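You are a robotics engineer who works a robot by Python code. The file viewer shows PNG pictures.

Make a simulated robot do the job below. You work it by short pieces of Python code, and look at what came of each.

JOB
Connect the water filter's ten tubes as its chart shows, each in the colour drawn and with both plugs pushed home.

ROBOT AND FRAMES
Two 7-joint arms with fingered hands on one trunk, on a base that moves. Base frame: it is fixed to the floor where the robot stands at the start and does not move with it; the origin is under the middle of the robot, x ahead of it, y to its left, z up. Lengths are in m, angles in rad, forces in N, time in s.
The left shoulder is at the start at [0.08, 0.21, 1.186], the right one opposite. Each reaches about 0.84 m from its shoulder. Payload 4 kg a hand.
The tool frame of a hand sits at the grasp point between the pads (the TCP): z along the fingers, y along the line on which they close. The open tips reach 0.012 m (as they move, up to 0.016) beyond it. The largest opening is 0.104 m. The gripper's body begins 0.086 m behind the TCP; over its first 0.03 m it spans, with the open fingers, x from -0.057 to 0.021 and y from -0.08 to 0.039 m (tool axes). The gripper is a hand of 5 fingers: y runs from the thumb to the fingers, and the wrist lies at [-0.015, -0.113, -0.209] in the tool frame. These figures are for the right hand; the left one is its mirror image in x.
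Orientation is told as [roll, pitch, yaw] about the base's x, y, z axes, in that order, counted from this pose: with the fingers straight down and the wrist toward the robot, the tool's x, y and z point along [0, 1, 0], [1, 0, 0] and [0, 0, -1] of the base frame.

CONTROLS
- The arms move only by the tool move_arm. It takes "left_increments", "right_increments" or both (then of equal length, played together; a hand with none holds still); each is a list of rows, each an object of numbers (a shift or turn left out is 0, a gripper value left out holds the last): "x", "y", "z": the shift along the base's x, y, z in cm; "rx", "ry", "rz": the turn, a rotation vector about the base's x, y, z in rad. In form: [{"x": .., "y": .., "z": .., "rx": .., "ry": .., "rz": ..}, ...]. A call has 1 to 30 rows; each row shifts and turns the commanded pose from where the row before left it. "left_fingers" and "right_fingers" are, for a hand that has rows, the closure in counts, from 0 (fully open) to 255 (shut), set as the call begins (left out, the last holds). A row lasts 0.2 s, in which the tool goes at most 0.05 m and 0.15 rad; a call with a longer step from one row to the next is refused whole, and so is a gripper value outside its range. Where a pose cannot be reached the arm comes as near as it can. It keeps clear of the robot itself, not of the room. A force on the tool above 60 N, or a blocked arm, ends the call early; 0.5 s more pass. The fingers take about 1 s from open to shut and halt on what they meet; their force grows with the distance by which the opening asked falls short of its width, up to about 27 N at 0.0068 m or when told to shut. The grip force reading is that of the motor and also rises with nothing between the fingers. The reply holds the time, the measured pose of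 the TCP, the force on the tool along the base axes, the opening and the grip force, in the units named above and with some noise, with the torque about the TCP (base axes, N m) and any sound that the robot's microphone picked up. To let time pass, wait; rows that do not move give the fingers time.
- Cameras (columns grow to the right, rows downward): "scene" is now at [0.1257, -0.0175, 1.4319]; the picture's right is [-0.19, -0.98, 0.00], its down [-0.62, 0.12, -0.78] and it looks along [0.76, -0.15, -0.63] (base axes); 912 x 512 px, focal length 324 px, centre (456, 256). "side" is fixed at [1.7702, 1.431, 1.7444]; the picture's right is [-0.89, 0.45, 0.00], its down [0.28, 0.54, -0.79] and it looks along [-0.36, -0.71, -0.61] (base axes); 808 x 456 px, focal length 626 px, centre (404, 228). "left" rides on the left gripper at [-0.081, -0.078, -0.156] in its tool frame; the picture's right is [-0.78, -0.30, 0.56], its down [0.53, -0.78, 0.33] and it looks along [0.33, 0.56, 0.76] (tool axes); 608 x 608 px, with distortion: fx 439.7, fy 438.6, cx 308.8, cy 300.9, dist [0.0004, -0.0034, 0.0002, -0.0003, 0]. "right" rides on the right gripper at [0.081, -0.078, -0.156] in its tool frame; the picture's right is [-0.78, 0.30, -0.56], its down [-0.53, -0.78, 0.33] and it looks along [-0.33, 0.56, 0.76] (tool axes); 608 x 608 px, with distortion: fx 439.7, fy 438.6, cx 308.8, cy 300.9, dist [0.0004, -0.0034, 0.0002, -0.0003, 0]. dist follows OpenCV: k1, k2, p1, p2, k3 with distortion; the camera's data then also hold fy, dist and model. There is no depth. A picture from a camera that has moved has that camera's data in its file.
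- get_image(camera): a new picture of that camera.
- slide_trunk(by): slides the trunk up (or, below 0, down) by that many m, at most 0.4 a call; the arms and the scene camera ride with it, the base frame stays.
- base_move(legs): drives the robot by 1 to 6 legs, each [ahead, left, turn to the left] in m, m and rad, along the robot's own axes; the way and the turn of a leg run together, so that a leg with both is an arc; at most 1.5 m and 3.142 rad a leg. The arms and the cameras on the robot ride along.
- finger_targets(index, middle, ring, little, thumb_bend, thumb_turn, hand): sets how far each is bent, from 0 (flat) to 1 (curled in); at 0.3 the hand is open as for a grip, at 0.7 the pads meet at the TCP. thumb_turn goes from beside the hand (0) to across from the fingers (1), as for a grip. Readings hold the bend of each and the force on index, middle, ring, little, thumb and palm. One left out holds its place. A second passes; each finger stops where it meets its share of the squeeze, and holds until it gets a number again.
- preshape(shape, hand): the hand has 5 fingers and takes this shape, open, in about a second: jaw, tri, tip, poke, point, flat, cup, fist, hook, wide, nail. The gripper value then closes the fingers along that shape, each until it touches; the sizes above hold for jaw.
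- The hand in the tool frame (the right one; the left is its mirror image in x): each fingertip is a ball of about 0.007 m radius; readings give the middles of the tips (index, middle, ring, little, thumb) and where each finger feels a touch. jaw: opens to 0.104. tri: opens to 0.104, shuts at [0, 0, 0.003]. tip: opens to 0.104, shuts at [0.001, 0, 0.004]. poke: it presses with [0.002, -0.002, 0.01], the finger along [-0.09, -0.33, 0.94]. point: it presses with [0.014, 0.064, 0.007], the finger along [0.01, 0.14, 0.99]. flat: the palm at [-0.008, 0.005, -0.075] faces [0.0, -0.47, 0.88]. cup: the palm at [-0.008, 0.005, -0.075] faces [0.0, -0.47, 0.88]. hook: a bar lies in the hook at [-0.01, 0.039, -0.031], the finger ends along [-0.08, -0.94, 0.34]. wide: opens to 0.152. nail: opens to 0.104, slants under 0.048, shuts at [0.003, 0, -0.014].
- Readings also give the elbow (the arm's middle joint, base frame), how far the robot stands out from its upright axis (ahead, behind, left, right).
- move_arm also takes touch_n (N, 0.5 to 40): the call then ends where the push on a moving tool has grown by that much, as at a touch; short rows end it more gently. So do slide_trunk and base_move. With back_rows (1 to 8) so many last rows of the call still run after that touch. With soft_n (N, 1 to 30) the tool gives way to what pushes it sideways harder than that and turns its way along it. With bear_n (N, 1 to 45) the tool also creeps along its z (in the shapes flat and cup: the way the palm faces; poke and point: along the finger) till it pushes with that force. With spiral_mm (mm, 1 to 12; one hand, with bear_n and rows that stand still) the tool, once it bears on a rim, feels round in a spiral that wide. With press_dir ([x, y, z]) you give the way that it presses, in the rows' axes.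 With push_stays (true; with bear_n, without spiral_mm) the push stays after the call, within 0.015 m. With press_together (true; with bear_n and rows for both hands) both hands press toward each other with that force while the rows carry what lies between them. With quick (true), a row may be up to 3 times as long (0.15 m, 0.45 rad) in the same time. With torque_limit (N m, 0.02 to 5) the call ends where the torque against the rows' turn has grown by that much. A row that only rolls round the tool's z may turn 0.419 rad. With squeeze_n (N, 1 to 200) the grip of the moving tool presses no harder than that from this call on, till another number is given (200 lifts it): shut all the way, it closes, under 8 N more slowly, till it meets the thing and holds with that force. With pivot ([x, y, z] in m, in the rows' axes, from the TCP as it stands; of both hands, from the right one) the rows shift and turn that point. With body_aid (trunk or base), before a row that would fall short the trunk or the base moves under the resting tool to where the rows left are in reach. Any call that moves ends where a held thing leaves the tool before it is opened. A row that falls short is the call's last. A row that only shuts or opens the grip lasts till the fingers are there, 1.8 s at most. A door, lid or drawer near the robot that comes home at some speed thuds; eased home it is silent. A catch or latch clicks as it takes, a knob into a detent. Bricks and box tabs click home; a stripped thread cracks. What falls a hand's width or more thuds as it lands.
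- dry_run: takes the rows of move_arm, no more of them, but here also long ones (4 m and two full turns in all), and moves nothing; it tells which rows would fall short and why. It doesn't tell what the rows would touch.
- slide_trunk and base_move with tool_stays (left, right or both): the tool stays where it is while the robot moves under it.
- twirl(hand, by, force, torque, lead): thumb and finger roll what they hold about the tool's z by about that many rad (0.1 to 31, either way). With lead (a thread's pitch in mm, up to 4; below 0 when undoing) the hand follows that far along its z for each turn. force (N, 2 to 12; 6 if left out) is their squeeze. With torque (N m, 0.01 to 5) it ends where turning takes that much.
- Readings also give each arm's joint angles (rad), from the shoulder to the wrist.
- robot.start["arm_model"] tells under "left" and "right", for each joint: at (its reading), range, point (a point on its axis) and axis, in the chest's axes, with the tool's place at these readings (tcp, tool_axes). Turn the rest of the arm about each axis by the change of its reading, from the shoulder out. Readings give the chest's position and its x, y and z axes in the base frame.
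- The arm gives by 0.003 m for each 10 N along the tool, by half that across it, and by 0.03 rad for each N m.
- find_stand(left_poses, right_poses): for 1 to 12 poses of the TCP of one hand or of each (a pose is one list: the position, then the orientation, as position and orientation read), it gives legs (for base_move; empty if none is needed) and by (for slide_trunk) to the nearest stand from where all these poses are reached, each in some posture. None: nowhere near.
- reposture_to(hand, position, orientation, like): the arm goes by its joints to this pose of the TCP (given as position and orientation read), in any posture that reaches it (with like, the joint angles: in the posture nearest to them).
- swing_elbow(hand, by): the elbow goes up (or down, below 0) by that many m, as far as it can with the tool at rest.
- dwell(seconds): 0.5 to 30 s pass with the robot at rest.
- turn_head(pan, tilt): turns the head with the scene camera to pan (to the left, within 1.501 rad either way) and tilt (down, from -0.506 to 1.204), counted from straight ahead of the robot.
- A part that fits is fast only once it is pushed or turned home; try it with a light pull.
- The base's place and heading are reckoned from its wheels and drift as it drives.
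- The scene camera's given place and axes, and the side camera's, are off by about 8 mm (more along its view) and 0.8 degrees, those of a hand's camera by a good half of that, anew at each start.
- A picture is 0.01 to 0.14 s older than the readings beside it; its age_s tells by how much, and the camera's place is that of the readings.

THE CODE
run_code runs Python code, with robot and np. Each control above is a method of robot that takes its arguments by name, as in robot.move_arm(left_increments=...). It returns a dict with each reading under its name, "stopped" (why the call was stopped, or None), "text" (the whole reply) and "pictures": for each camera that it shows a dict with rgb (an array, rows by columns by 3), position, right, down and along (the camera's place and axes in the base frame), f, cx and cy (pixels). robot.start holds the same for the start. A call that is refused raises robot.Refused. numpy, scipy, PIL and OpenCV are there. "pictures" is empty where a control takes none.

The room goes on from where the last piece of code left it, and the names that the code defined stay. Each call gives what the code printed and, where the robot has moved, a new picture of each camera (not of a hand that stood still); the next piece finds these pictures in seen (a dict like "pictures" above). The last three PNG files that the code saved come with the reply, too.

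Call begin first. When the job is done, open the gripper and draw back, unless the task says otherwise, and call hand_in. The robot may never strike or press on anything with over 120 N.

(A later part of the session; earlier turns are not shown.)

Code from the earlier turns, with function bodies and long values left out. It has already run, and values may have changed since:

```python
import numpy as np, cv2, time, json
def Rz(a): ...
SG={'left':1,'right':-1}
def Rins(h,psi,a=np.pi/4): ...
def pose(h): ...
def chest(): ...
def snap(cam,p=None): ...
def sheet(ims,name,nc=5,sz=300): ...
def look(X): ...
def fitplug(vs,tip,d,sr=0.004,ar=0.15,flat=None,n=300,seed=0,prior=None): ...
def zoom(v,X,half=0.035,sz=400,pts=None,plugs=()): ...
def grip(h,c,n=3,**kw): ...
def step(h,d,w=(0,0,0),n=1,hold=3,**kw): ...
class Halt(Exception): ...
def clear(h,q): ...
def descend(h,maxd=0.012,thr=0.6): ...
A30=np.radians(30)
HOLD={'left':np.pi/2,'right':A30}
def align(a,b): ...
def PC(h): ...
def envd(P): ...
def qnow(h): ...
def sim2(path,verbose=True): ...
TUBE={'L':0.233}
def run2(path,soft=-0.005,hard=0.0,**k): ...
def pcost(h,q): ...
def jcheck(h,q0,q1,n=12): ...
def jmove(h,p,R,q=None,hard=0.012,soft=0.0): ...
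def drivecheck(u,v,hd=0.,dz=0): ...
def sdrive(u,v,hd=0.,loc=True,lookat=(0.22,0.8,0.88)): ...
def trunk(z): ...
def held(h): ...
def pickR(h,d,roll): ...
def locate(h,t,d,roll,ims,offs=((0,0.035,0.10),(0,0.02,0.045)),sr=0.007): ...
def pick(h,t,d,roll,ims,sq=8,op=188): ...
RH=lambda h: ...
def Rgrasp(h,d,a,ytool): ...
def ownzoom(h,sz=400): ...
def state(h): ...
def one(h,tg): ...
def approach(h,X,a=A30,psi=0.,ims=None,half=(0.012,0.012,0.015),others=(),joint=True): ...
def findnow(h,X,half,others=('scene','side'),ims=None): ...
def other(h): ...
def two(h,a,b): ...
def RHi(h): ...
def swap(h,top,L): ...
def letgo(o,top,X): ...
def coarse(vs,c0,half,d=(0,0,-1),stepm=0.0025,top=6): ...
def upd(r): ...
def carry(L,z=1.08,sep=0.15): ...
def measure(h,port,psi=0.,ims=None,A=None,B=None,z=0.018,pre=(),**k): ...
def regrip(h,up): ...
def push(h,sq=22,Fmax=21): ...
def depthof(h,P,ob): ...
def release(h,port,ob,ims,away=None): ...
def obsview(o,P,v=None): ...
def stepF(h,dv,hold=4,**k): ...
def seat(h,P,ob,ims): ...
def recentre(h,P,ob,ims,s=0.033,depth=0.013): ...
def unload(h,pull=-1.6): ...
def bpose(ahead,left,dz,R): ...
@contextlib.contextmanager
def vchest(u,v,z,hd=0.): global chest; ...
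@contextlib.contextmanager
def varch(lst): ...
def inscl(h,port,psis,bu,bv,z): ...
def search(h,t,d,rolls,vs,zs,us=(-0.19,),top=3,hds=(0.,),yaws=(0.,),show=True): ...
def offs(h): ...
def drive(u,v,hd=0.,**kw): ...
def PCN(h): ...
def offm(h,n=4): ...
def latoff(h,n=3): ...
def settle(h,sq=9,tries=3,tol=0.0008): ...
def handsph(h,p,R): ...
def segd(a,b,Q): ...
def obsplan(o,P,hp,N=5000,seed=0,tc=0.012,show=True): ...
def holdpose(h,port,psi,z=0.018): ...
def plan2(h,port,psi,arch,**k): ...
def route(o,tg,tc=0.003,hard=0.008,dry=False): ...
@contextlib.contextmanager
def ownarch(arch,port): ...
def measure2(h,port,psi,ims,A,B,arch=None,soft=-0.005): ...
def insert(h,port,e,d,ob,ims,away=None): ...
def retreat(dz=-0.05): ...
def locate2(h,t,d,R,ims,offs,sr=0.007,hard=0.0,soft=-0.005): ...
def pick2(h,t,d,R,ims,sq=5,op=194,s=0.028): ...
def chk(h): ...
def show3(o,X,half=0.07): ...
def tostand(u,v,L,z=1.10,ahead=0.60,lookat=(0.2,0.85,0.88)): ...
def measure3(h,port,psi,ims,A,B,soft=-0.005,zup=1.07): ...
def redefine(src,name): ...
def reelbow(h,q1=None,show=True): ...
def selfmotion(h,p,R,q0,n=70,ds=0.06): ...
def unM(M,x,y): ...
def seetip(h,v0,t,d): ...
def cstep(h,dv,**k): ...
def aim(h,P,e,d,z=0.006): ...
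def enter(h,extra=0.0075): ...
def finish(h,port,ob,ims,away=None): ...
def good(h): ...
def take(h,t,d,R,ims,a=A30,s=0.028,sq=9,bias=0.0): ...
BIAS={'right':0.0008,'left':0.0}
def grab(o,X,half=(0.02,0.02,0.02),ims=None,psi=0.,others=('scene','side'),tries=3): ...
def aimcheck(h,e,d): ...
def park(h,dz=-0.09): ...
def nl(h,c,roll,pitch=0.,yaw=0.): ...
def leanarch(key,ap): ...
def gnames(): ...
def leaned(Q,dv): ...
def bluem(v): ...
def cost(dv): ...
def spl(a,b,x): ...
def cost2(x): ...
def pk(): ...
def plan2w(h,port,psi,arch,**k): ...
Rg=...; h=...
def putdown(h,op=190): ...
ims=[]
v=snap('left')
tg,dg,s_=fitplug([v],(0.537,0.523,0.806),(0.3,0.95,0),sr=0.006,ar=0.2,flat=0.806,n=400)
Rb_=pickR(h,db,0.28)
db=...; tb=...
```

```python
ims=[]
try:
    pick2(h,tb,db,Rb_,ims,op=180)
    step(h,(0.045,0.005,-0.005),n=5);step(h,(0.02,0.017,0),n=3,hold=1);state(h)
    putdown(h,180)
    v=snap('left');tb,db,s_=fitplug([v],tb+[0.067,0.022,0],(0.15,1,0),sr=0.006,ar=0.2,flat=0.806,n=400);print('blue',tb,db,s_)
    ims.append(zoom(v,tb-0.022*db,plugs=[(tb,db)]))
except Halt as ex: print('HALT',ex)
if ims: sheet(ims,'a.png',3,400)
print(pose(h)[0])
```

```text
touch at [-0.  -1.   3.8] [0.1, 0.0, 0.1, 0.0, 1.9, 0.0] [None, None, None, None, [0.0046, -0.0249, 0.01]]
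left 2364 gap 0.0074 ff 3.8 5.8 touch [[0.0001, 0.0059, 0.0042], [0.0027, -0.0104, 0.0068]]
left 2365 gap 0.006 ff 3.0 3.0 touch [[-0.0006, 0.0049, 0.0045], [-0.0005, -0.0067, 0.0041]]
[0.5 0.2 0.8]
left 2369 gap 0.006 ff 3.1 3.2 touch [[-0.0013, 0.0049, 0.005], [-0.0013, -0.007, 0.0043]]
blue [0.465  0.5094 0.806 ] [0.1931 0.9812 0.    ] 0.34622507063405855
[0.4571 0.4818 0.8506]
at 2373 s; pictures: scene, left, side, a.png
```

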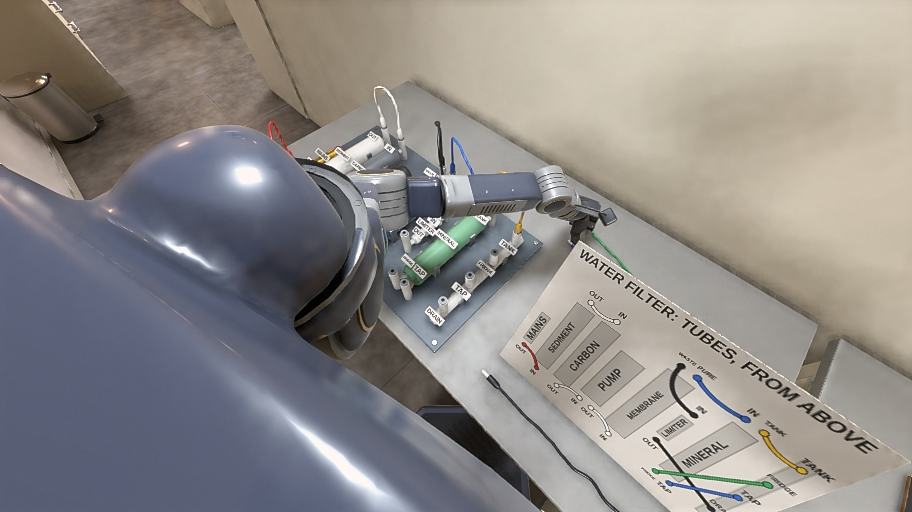

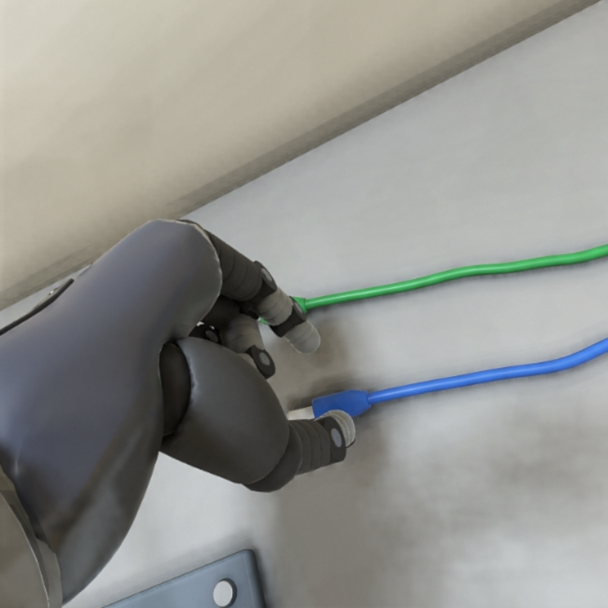

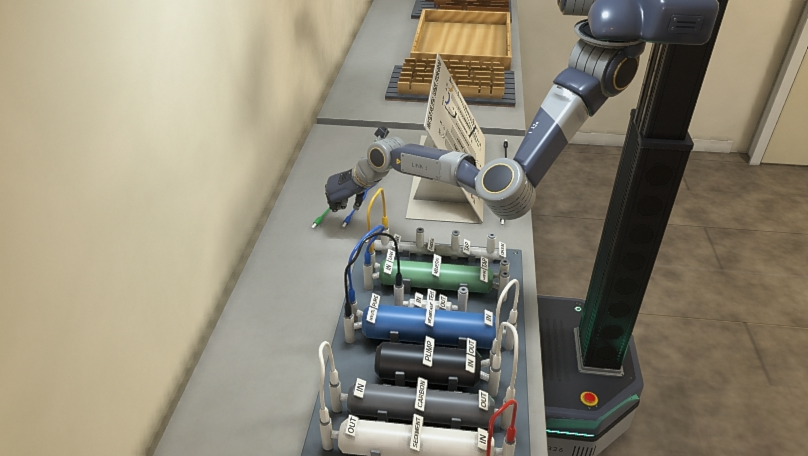

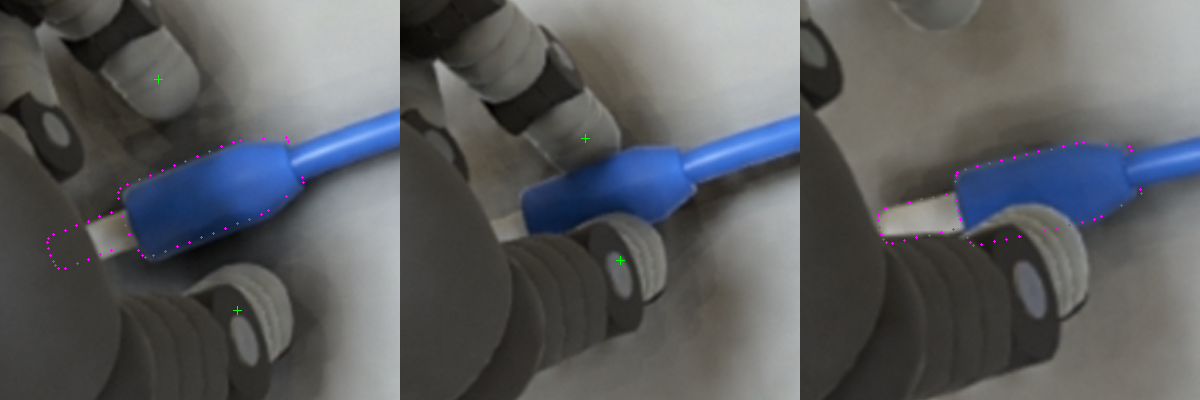

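```python
ims=[]
Rn_=pickR(h,db,0.)
try:
    run2([one(h,(tb-0.028*db+[0.005,0.005,0.09],Rn_))],ds=0.02,soft=0.0,hard=0.01)
    upd(robot.preshape(shape='nail',hand=h));grip(h,194)
    tb,db=locate2(h,tb,db,Rn_,ims,[(0.0,0.015,0.08),(0.02,0.012,0.05),(-0.003,0.008,0.035)],soft=0.0,hard=0.01)
    print(clear(h,qnow(h)),qnow(h))
except Halt as ex: print('HALT',ex)
if ims: sheet(ims,'a.png',3,400)
```

```text
off left 0.0041 0.003 [0.4645 0.4996 0.8736]
lying plug [0.4634 0.5109 0.8056] [ 0.1861  0.9825 -0.    ] 0.38
[0.0337 0.0527 0.0469 0.1617 0.0256] [ 0.642  0.997 -1.655  1.154  0.67  -0.716  0.646]
at 2382 s; pictures: scene, left, side, a.png
```

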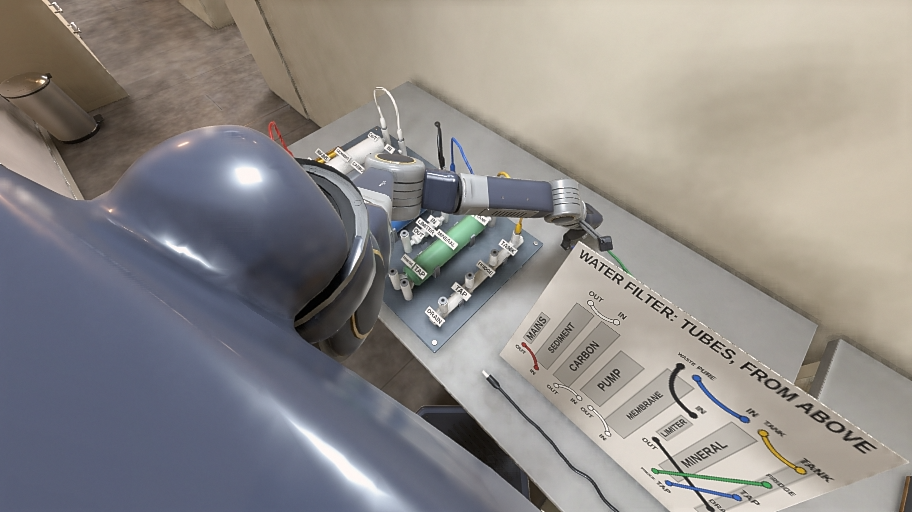

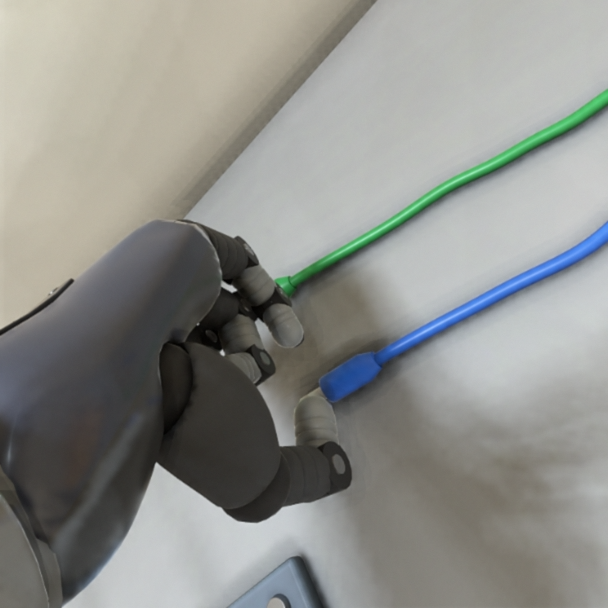

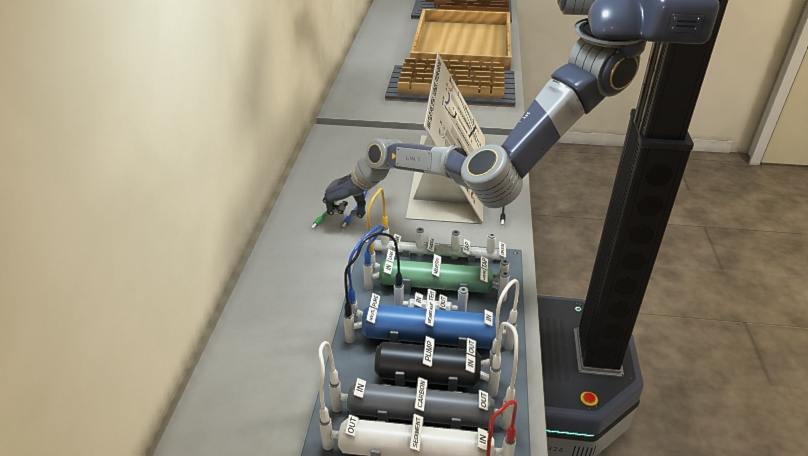

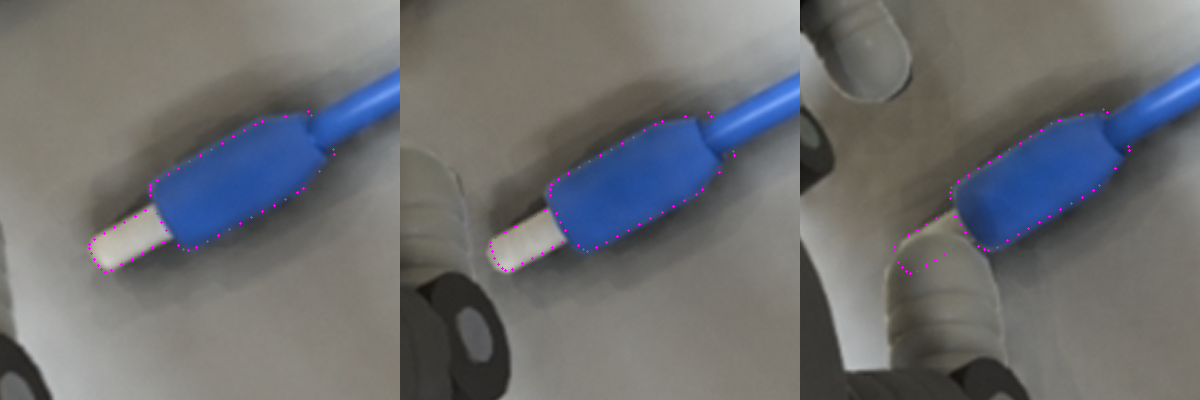

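```python
ims=[];TUBE['L']=0.28
Rn_=pickR(h,db,0.)
try:
    pick2(h,tb,db,Rn_,ims,op=194);chk(h)
except Halt as ex: print('HALT',ex)
if ims: sheet(ims,'a.png',3,400)
liftp=[nl(h,(0.46,0.49,0.89),-0.08,0,-0.15),nl(h,(0.465,0.50,0.99),-0.3,0.05,-0.1),nl(h,(0.46,0.52,1.10),-0.5,0.15,0),nl(h,(0.43,0.52,1.22),-0.6,0.25,0)]
sim2(liftp)
```

```text
touch at [ 0.4 -0.9  1.6] [0.8, 0.0, 0.0, 0.0, 0.1, 0.0] [[-0.0064, 0.0154, -0.0066], None, None, None, None]
left 2394 gap 0.0091 ff 7.7 5.3 touch [[-0.0049, 0.0087, -0.0124], [-0.003, -0.008, -0.0144]]
left 2396 gap 0.0072 ff 7.5 7.5 touch [[-0.0029, 0.0052, -0.0143], [-0.0034, -0.0079, -0.0145]]
[0.2 0.7 0.2]
left 2396 gap 0.0072 f 7.5 off [0.2 0.7 0.2]
ik 0.0000 arms 0.387 tab/filt/chart/wall/tubes [0.05  0.065 0.03  0.159 0.04 ] span 0.000
ik 0.0000 arms 0.335 tab/filt/chart/wall/tubes [0.118 0.093 0.033 0.155 0.086] span 0.000
ik 0.0000 arms 0.305 tab/filt/chart/wall/tubes [0.222 0.165 0.077 0.157 0.12 ] span 0.000
ik 0.0000 arms 0.276 tab/filt/chart/wall/tubes [0.337 0.261 0.133 0.172 0.176] span 0.000
at 2396 s; pictures: scene, left, side, a.png
```

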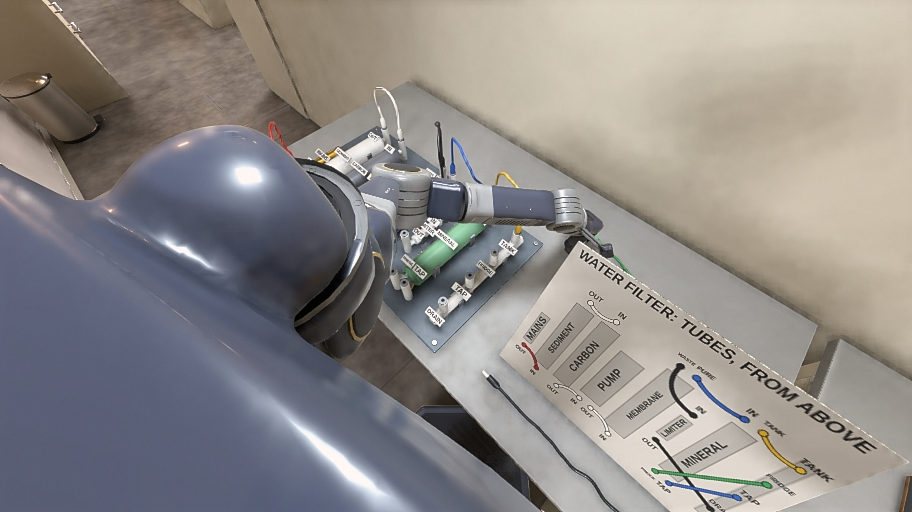

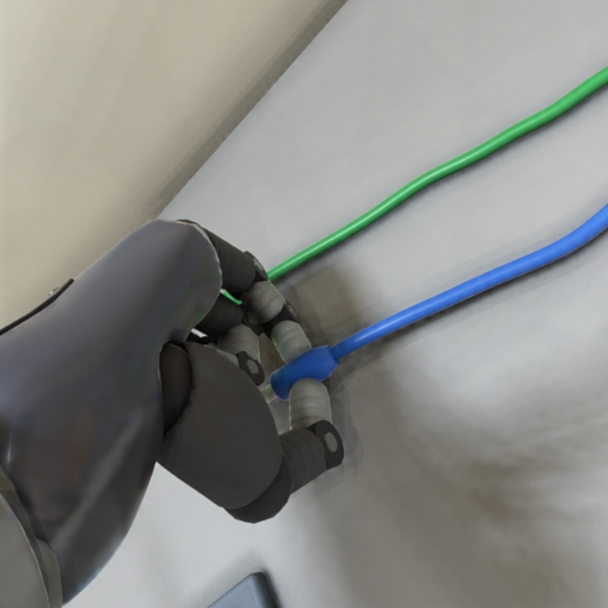

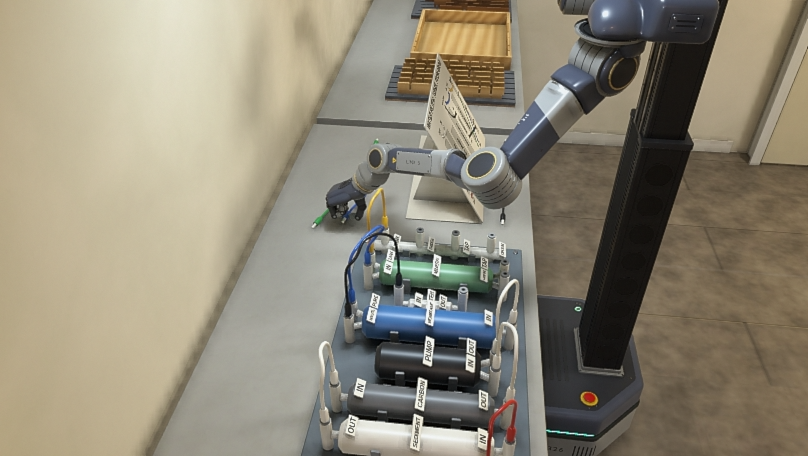

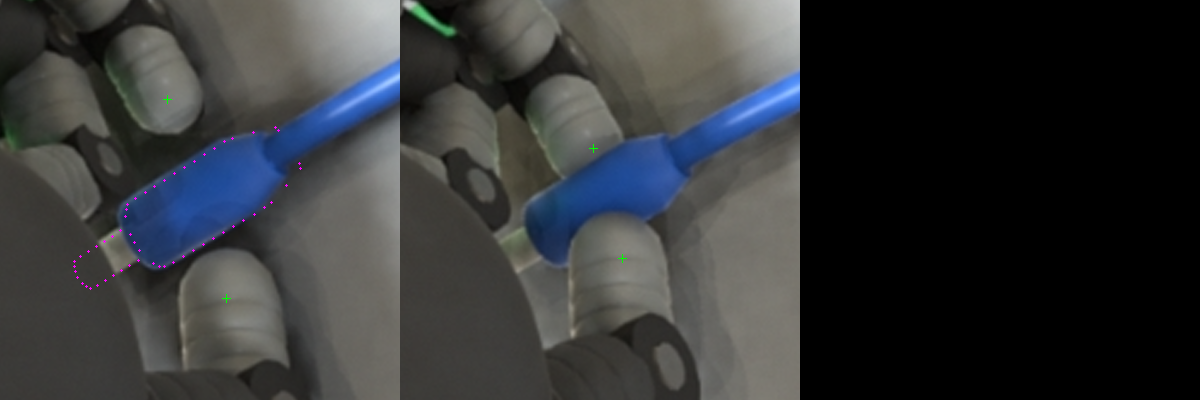

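```python
try:
    for w_ in liftp:
        run2([w_],ds=0.018,quiet=True);chk(h)
    trunk(1.45);chk(h)
    look((0.35,0.55,1.05))
except Halt as ex: print('HALT',ex)
print(pose(h)[0],qnow(h),chest()[0])
```

```text
left 2397 gap 0.0072 f 7.8 off [0.4 1.3 0.1]
left 2399 gap 0.0071 f 7.3 off [0.6 0.3 0.3]
left 2401 gap 0.0071 f 7.3 off [0.1 0.5 0.3]
left 2403 gap 0.0071 f 7.3 off [-0.2  0.6 -1. ]
left 2406 gap 0.0066 f 7.2 off [ 0.2  1.1 -0.1]
[0.4376 0.5299 1.3925] [ 0.504  1.7   -1.368  1.642  0.627 -1.789  0.791] [-0.1483  0.3348  1.4502]
at 2408 s; pictures: scene, right, left, side
```

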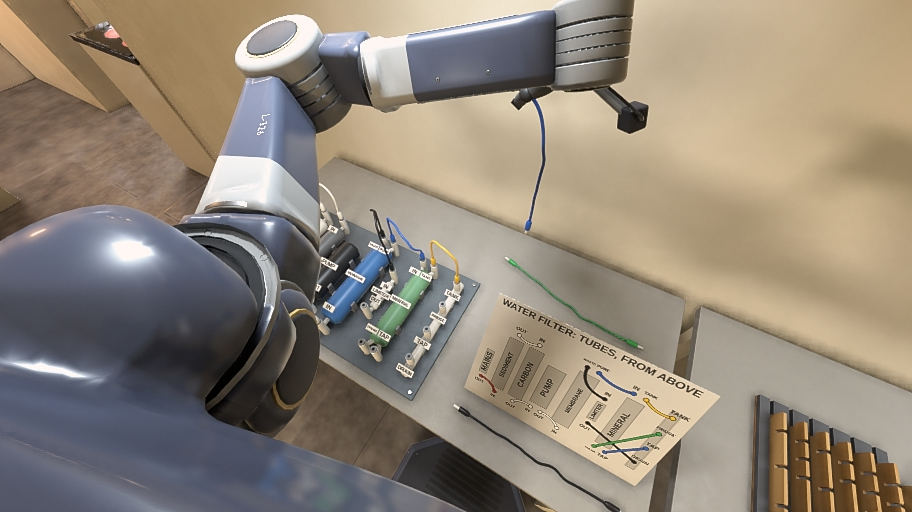

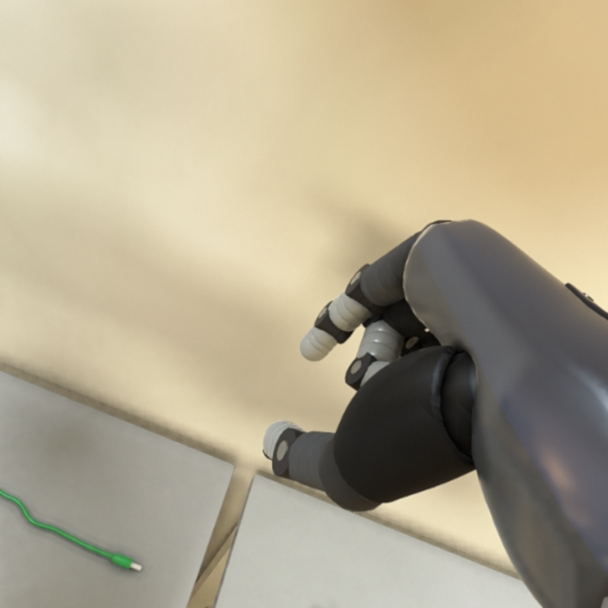

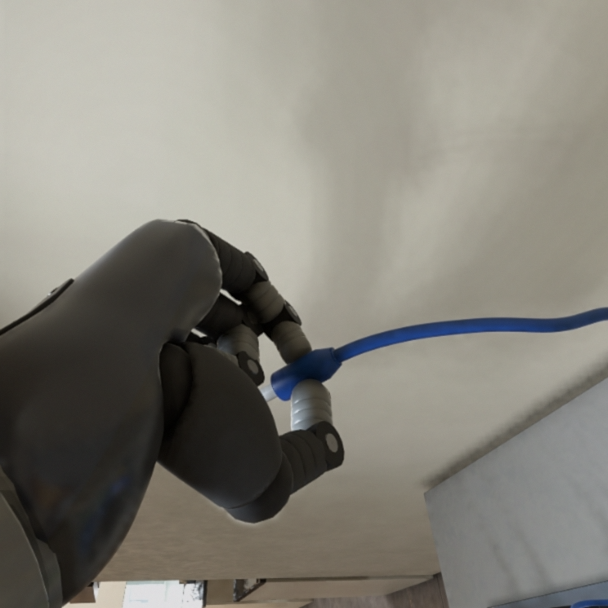

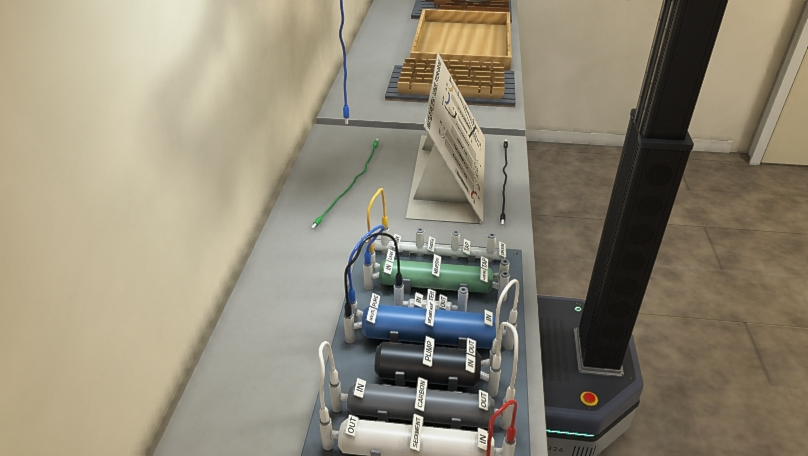

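```python
L=0.28;h,o='left','right'
try:
    sdrive(-0.34,0.70,0,lookat=(0.15,0.70,0.88));chk(h)
    run2([nl(h,(0.20,0.81,1.39),-0.6,0.25,0),nl(h,(0.20,0.81,1.33),-0.6,0.25,0)],ds=0.015,quiet=True);chk(h)
    look((0.2,0.75,1.02))
    X=np.array([0.21,0.75,0.995])
    grip(o,165)
    Rt=Rins(o,0,A30)
    jmove(o,X+[-0.012,-0.09,0.035],Rt)
    upd(robot.dwell(seconds=2));chk(h)
    vs=show3(o,X)
except Halt as ex: print('HALT',ex)
print(qnow(o),clear(o,qnow(o)))
```

```text
loc 6 [ 0.0014 -0.0046  0.001 ] med px 0.05 out 0
base [-0.3415  0.691   0.0044] chest z 1.451
left 2413 gap 0.0072 f 8.7 off [ 0.1  0.7 -0.1]
left 2418 gap 0.0071 f 8.4 off [0.7 0.8 0.3]
left 2427 gap 0.0071 f 8.3 off [0.2 0.2 0. ]
[ 0.757  0.628 -1.487  1.436  0.536 -0.702  0.888] [0.2323 0.1463 0.1355 0.425  0.1198]
at 2427 s; pictures: scene, right, left, side, a.png
```

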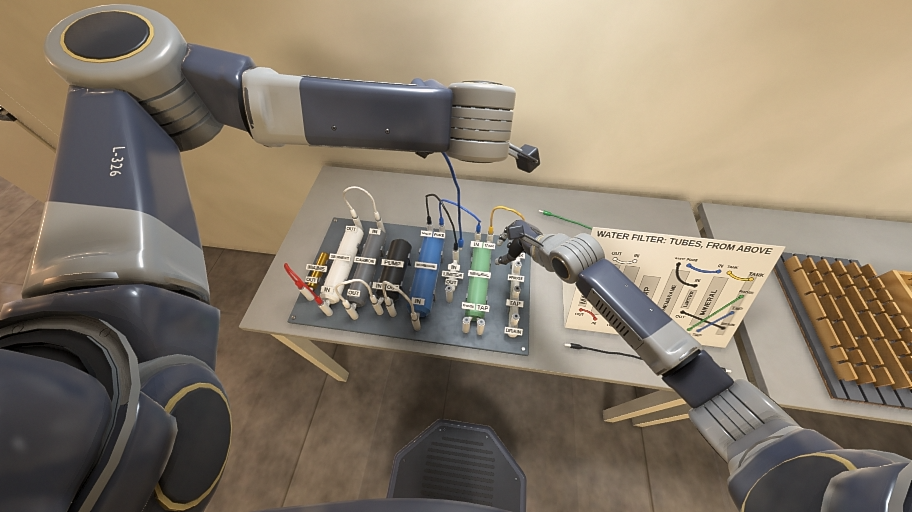

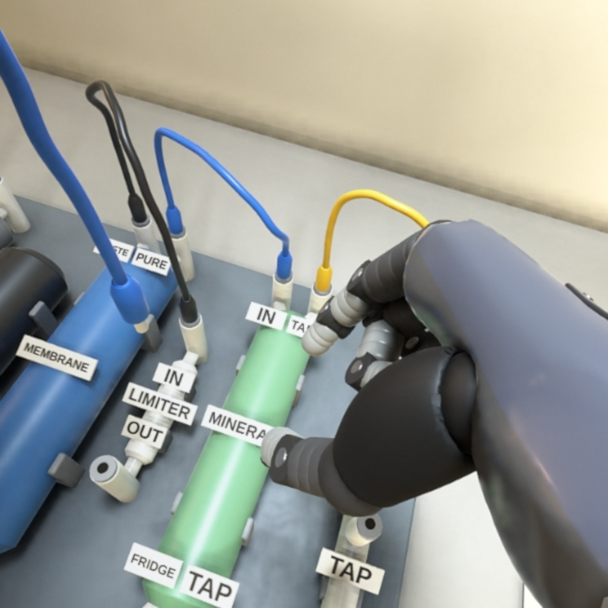

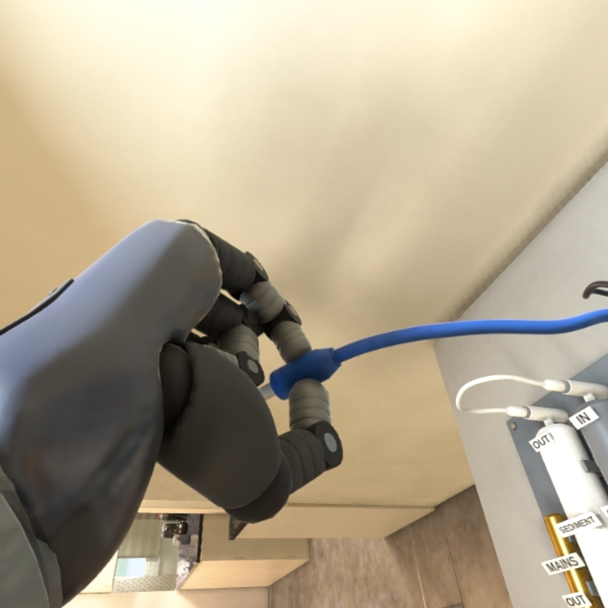

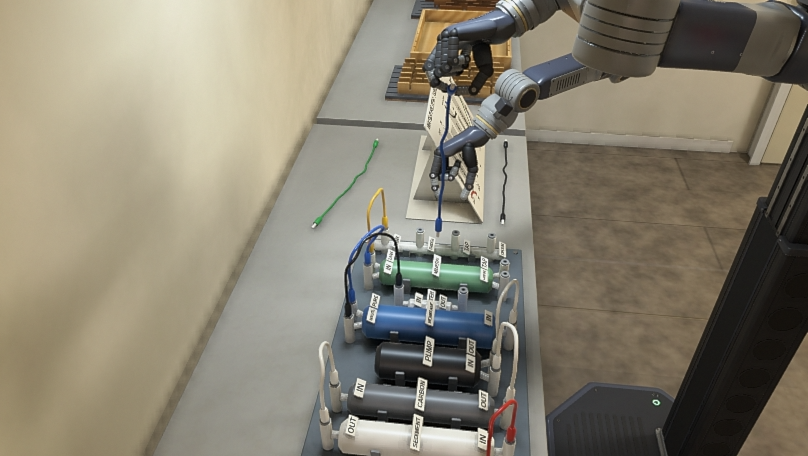

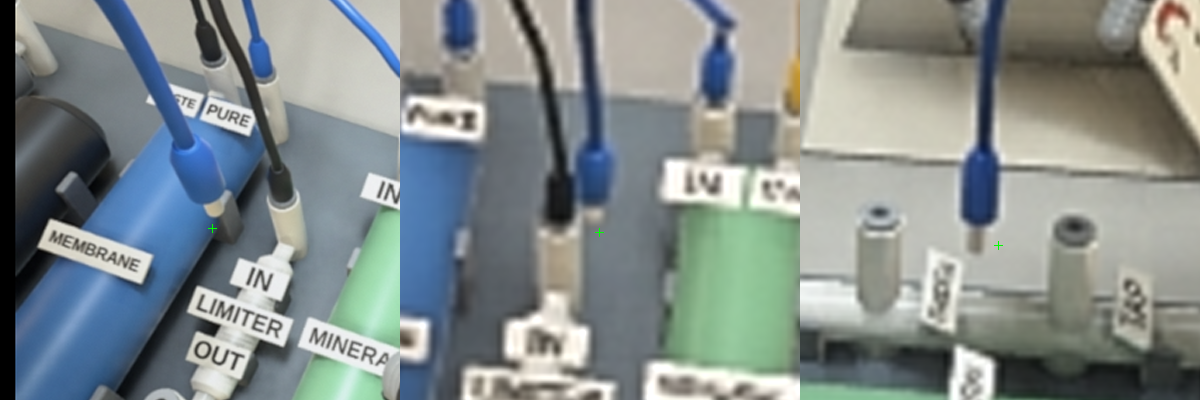

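```python
ims=[]
try:
    upd(robot.dwell(seconds=4))
    grab(o,X+[0.007,0.002,-0.002],(0.01,0.01,0.01),ims)
    good(o);chk(h)
except Halt as ex: print('HALT',ex)
sheet(ims,'a.png',5,300)
```

```text
hanging [0.2173 0.753  0.9945] [ 0.0096 -0.0072 -0.9999] 0.43
hanging [0.2172 0.752  0.994 ] [ 0.0029 -0.0905 -0.9959] 0.42
 err mm [-0.3 -0.8  0.6] lat -0.9 0.26
 err mm [0.8 1.1 1. ] lat 1.0 0.34
 err mm [ 1.6 -1.7  1. ] lat -1.8 0.39
 err mm [ 0.4 -0.3  0.1] lat -0.3 0.38
right 2439 gap 0.0061 ff 4.8 4.7 touch [[0.0007, 0.0044, 0.0046], [-0.0002, -0.0072, 0.0029]]
right 2440 gap 0.0042 ff 9.1 9.2 touch [[0.001, 0.0051, 0.0048], [0.0001, -0.0067, 0.003]]
  lat by tips 0.1 by pc 0.5 gap 0.0042 9.0
right 2441 gap 0.0042 ff 9.0 9.0 touch [[0.0008, 0.0045, 0.0056], [0.0002, -0.0071, 0.0036]]
  lat by tips 0.1 by pc 0.5 gap 0.0039 9.2
left 2442 gap 0.0071 f 8.3 off [0.2 0.5 0.1]
at 2442 s; pictures: scene, right, side, a.png
```

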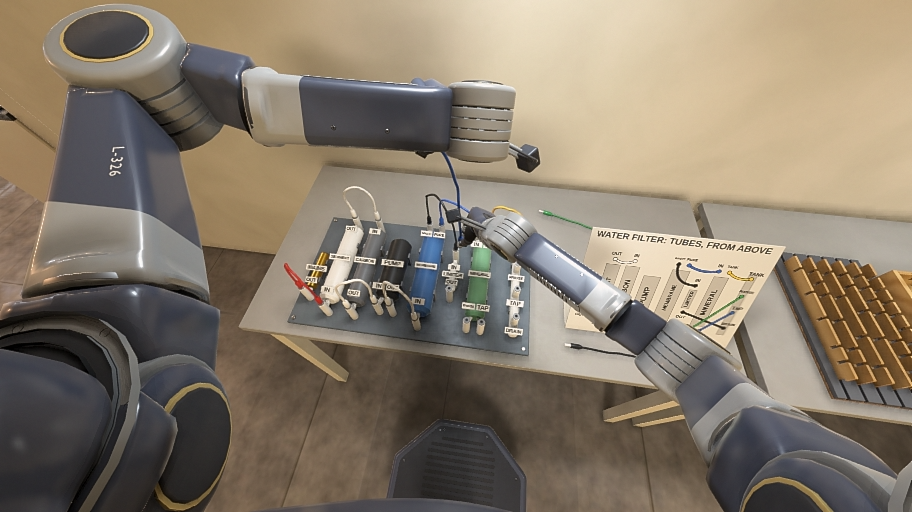

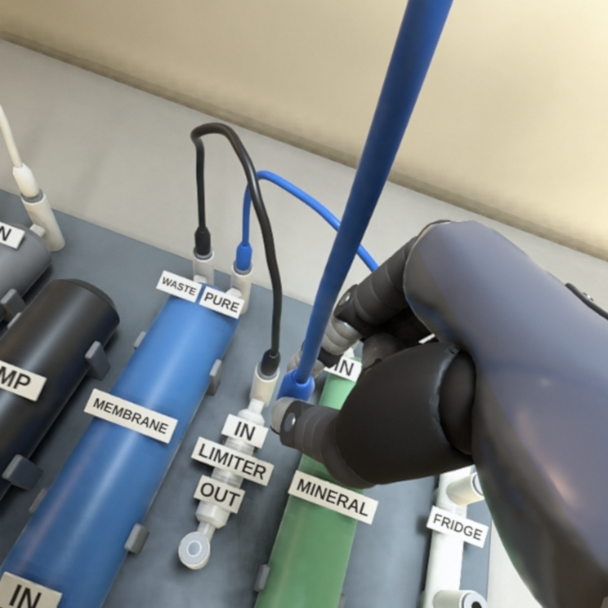

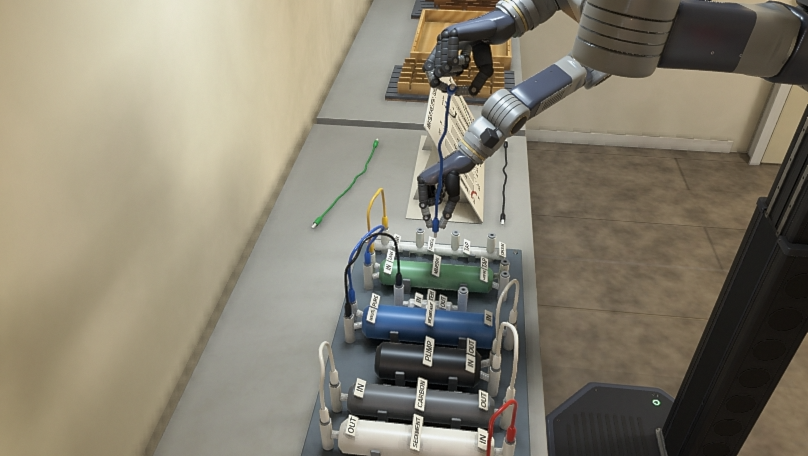

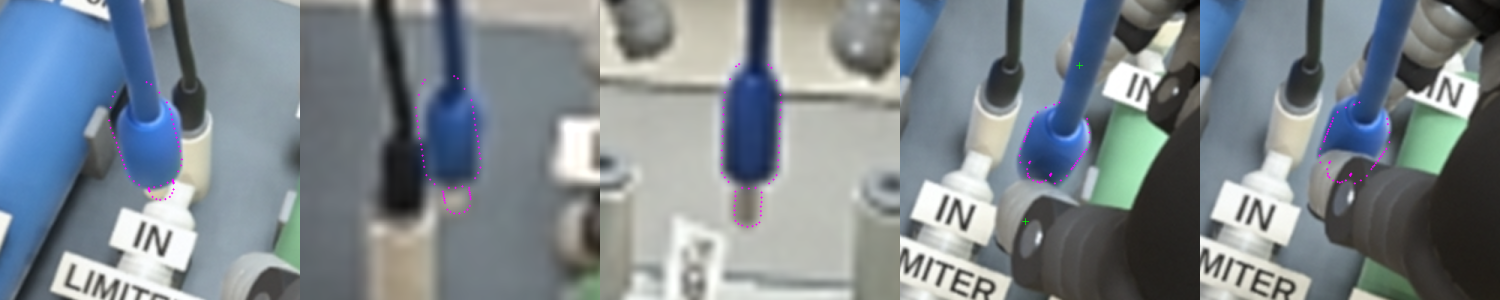

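```python
top=np.array([0.20,0.67,1.297]);X=top+[-0.02,0.11,-(L-0.008)]
try:
    sp=swap('right',top,L);sim2(sp)
    for w_ in sp:
        run2([w_],ds=0.02,quiet=True);chk('right');chk('left')
    good('right')
    letgo('left',top,X)
    upd(robot.dwell(seconds=6));chk('right')
    vs=show3('left',X)
except Halt as ex: print('HALT',ex)
```

```text
ik 0.0000 arms 0.061 tab/filt/chart/wall/tubes [0.263 0.177 0.193 0.404 0.091] span 0.227
ik 0.0000 arms 0.069 tab/filt/chart/wall/tubes [0.252 0.166 0.242 0.42  0.081] span 0.234
right 2445 gap 0.0039 f 9.2 off [ 0.6  0.6 -0.2]
left 2445 gap 0.0071 f 8.4 off [0.  0.2 0.1]
right 2448 gap 0.0039 f 9.0 off [-0.6  1.1  0.3]
left 2448 gap 0.0071 f 8.4 off [0.9 0.3 0.7]
  lat by tips -0.2 by pc 0.6 gap 0.0039 9.2
right 2463 gap 0.004 f 9.1 off [-0.9  1.  -0.5]
at 2463 s; pictures: scene, right, left, side, a.png
```

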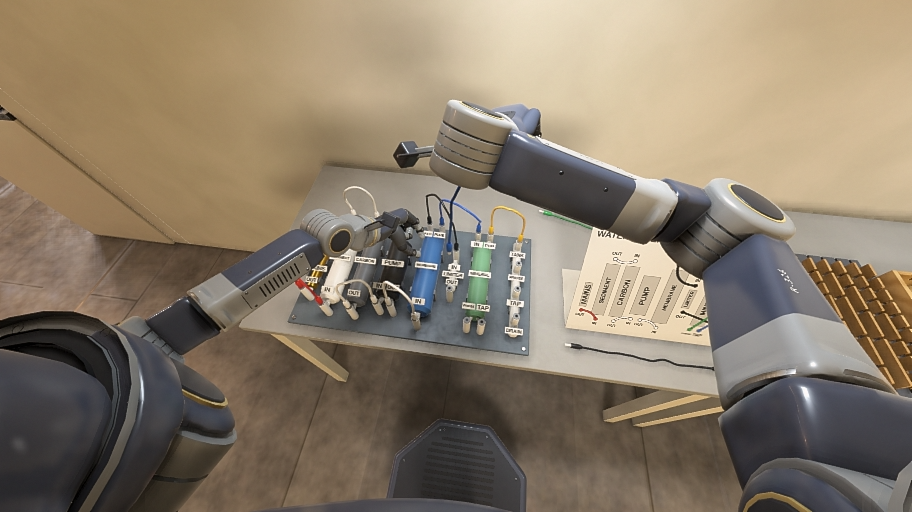

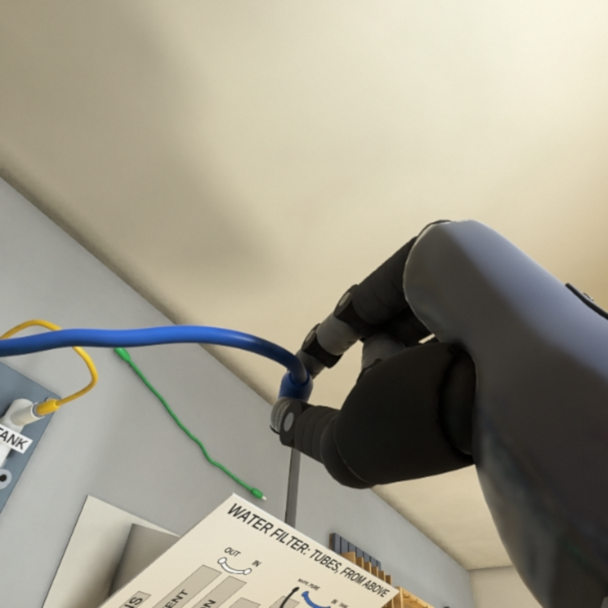

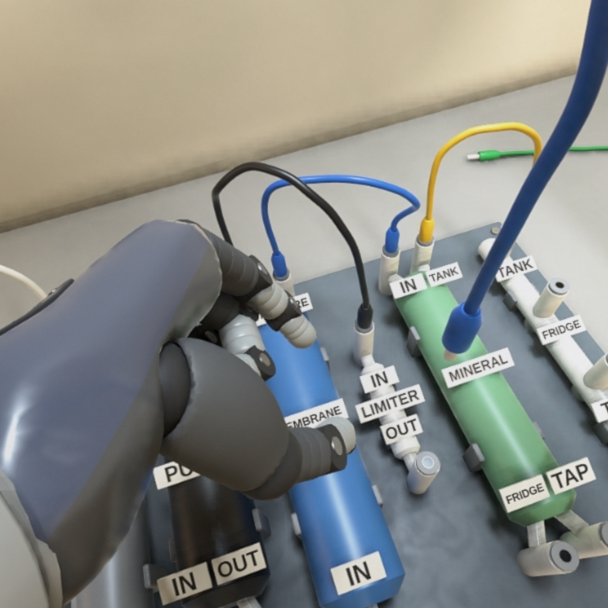

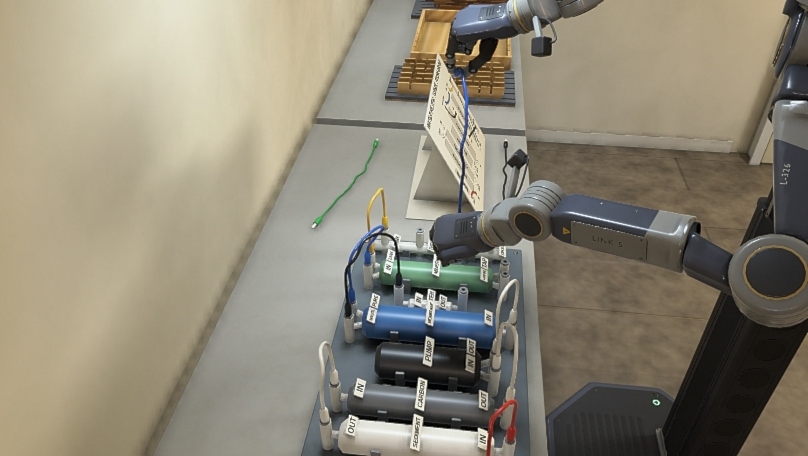

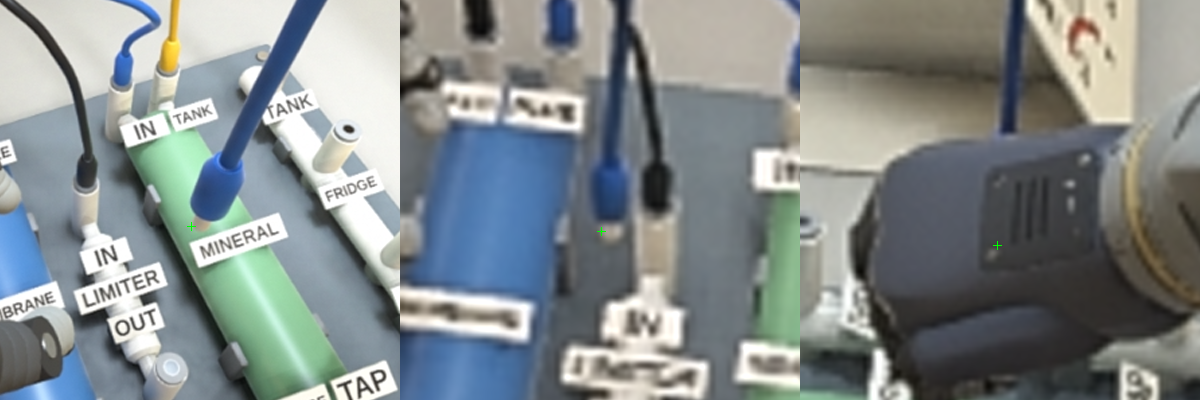

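```python
ims=[]
try:
    upd(robot.dwell(seconds=5))
    grab('left',X+[0.0,-0.003,0.0],(0.01,0.01,0.012),ims,others=('scene',))
    good('left');chk('right')
except Halt as ex: print('HALT',ex)
sheet(ims,'a.png',4,300)
```

```text
hanging [0.1794 0.7764 1.0252] [ 0.0349 -0.0095 -0.9993] 0.47
hanging [0.1871 0.7718 1.0176] [ 0.1744 -0.0549 -0.9831] 0.42
HALT second look differs
at 2469 s; pictures: scene, left, side, a.png
```

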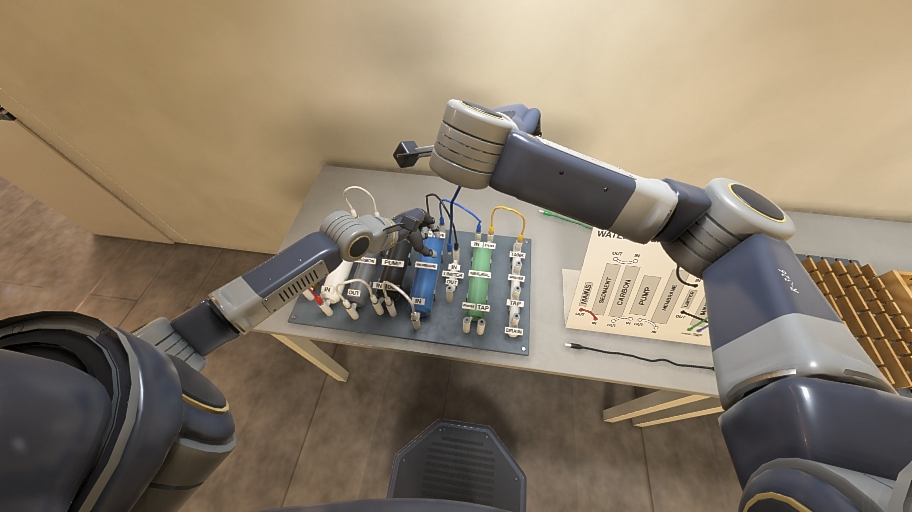

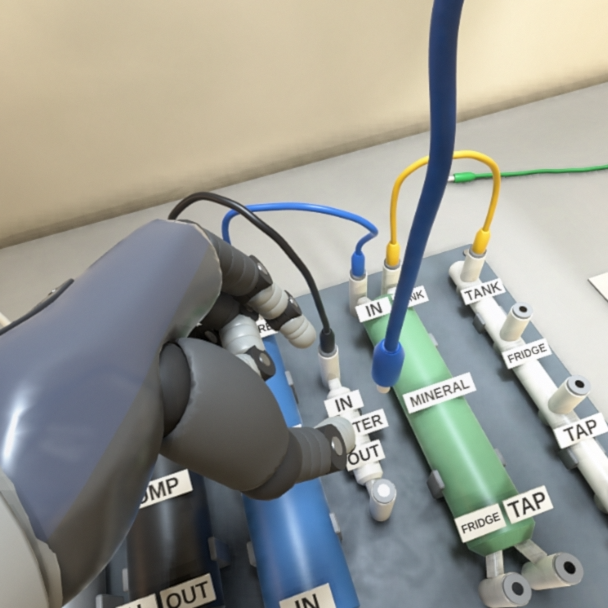

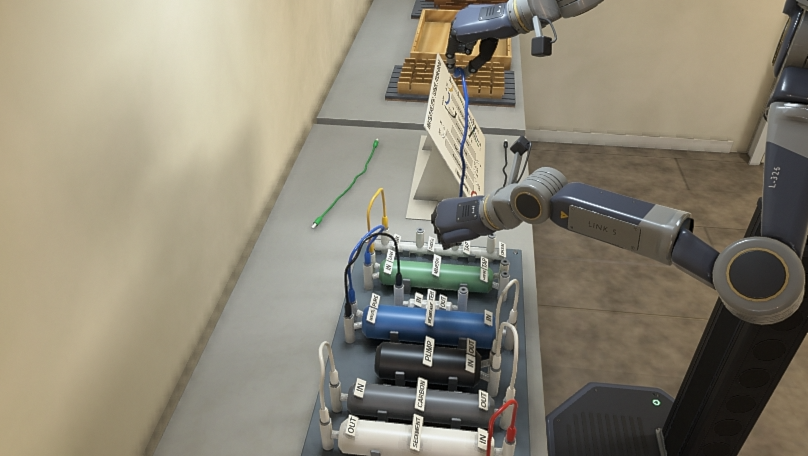

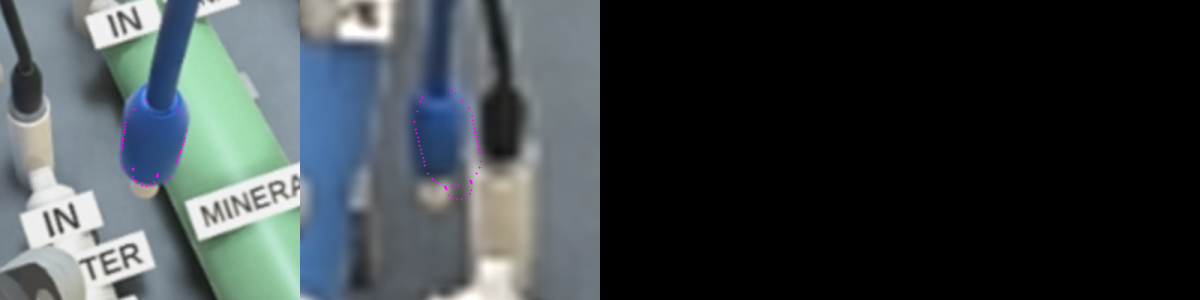

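```python
def grab2(o,t,ims,psi=0.,tries=2,far=(0.0,0.075,0.0),d0=(0,0,-1.)):
    R=Rins(o,psi,A30);out=Rz(psi)@np.array([0,SG[o],0.]);d=np.array(d0,float);t=np.array(t,float)
    for k in range(tries):
        Rg=align((0,0,-1),d)@R;pv=[]
        for i,off in enumerate((np.array([far[0],0,far[2]])+far[1]*out,np.array([-0.03,0,0])+0.04*out,0.032*out)):
            run2([one(o,(t-0.028*d+off-Rg@PC(o),Rg))],hold=(25 if k and i==0 else 4),ds=0.02,quiet=True);pv.append(snap(o))
        t2,d2,s=max((fitplug(pv,t,d,sr=0.005,ar=0.08,n=250,seed=j,prior=lambda tt,dd:0.002*(np.linalg.norm(dd-[0,0,-1])/0.04)**2) for j in range(2)),key=lambda z:z[2]);print('hanging',t2,d2,round(s,2))
        im=[zoom(v,t2-0.022*d2,plugs=[(t2,d2)]) for v in pv]
        if s<0.22: ims+=im;raise Halt('fit poor')
        try:
            take(o,t2,d2,R,im,bias=BIAS[o]);settle(o);ims+=im;return
        except Halt as ex:
            print('retry:',ex);HOLD[o]=None;grip(o,165,n=4);t,d=t2,d2
            if k==tries-1: ims+=im;raise
ims=[]
try:
    grab2('left',(0.1794,0.7764,1.0252),ims)
    good('left');chk('right')
except Halt as ex: print('HALT',ex)
sheet(ims,'a.png',5,300)
```

```text
hanging [0.1791 0.7752 1.0257] [ 0.0491 -0.0116 -0.9987] 0.42
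 err mm [ 0.1 -0.2 -0.9] lat 0.1 0.39
left 2478 gap 0.0089 ff 3.2 3.2 touch [[0.0004, 0.0047, 0.003], [-0.0009, -0.0082, 0.0038]]
left 2479 gap 0.0078 ff 7.7 7.6 touch [[0.0004, 0.005, 0.0033], [-0.0007, -0.0073, 0.003]]
  lat by tips -1.4 by pc -0.3 gap 0.0078 7.6
retry: no touch
hanging [0.1777 0.7731 1.028 ] [ 0.0157  0.0159 -0.9998] 0.37
 err mm [2.7 0.6 0.7] lat -0.6 0.38
 err mm [-0.1  1.2 -0.4] lat -1.2 0.38
 err mm [ 0.8 -2.2  0.3] lat 2.2 0.36
 err mm [-1.9 -1.2 -1.2] lat 1.2 0.37
left 2504 gap 0.006 ff 4.0 4.1 touch [[-0.0004, 0.0044, 0.0043], [-0.0008, -0.0093, 0.0045]]
left 2505 gap 0.0034 ff 9.0 9.0 touch [[-0.0002, 0.0043, 0.0047], [-0.0008, -0.0091, 0.004]]
  lat by tips 0.3 by pc 0.6 gap 0.0034 9.0
left 2506 gap 0.0034 ff 9.0 9.1 touch [[-0.0008, 0.004, 0.0039], [-0.0018, -0.0084, 0.0038]]
  lat by tips 0.1 by pc 0.5 gap 0.0034 8.9
right 2507 gap 0.004 f 9.1 off [-0.8  0.3  0.3]
at 2507 s; pictures: scene, left, side, a.png
```

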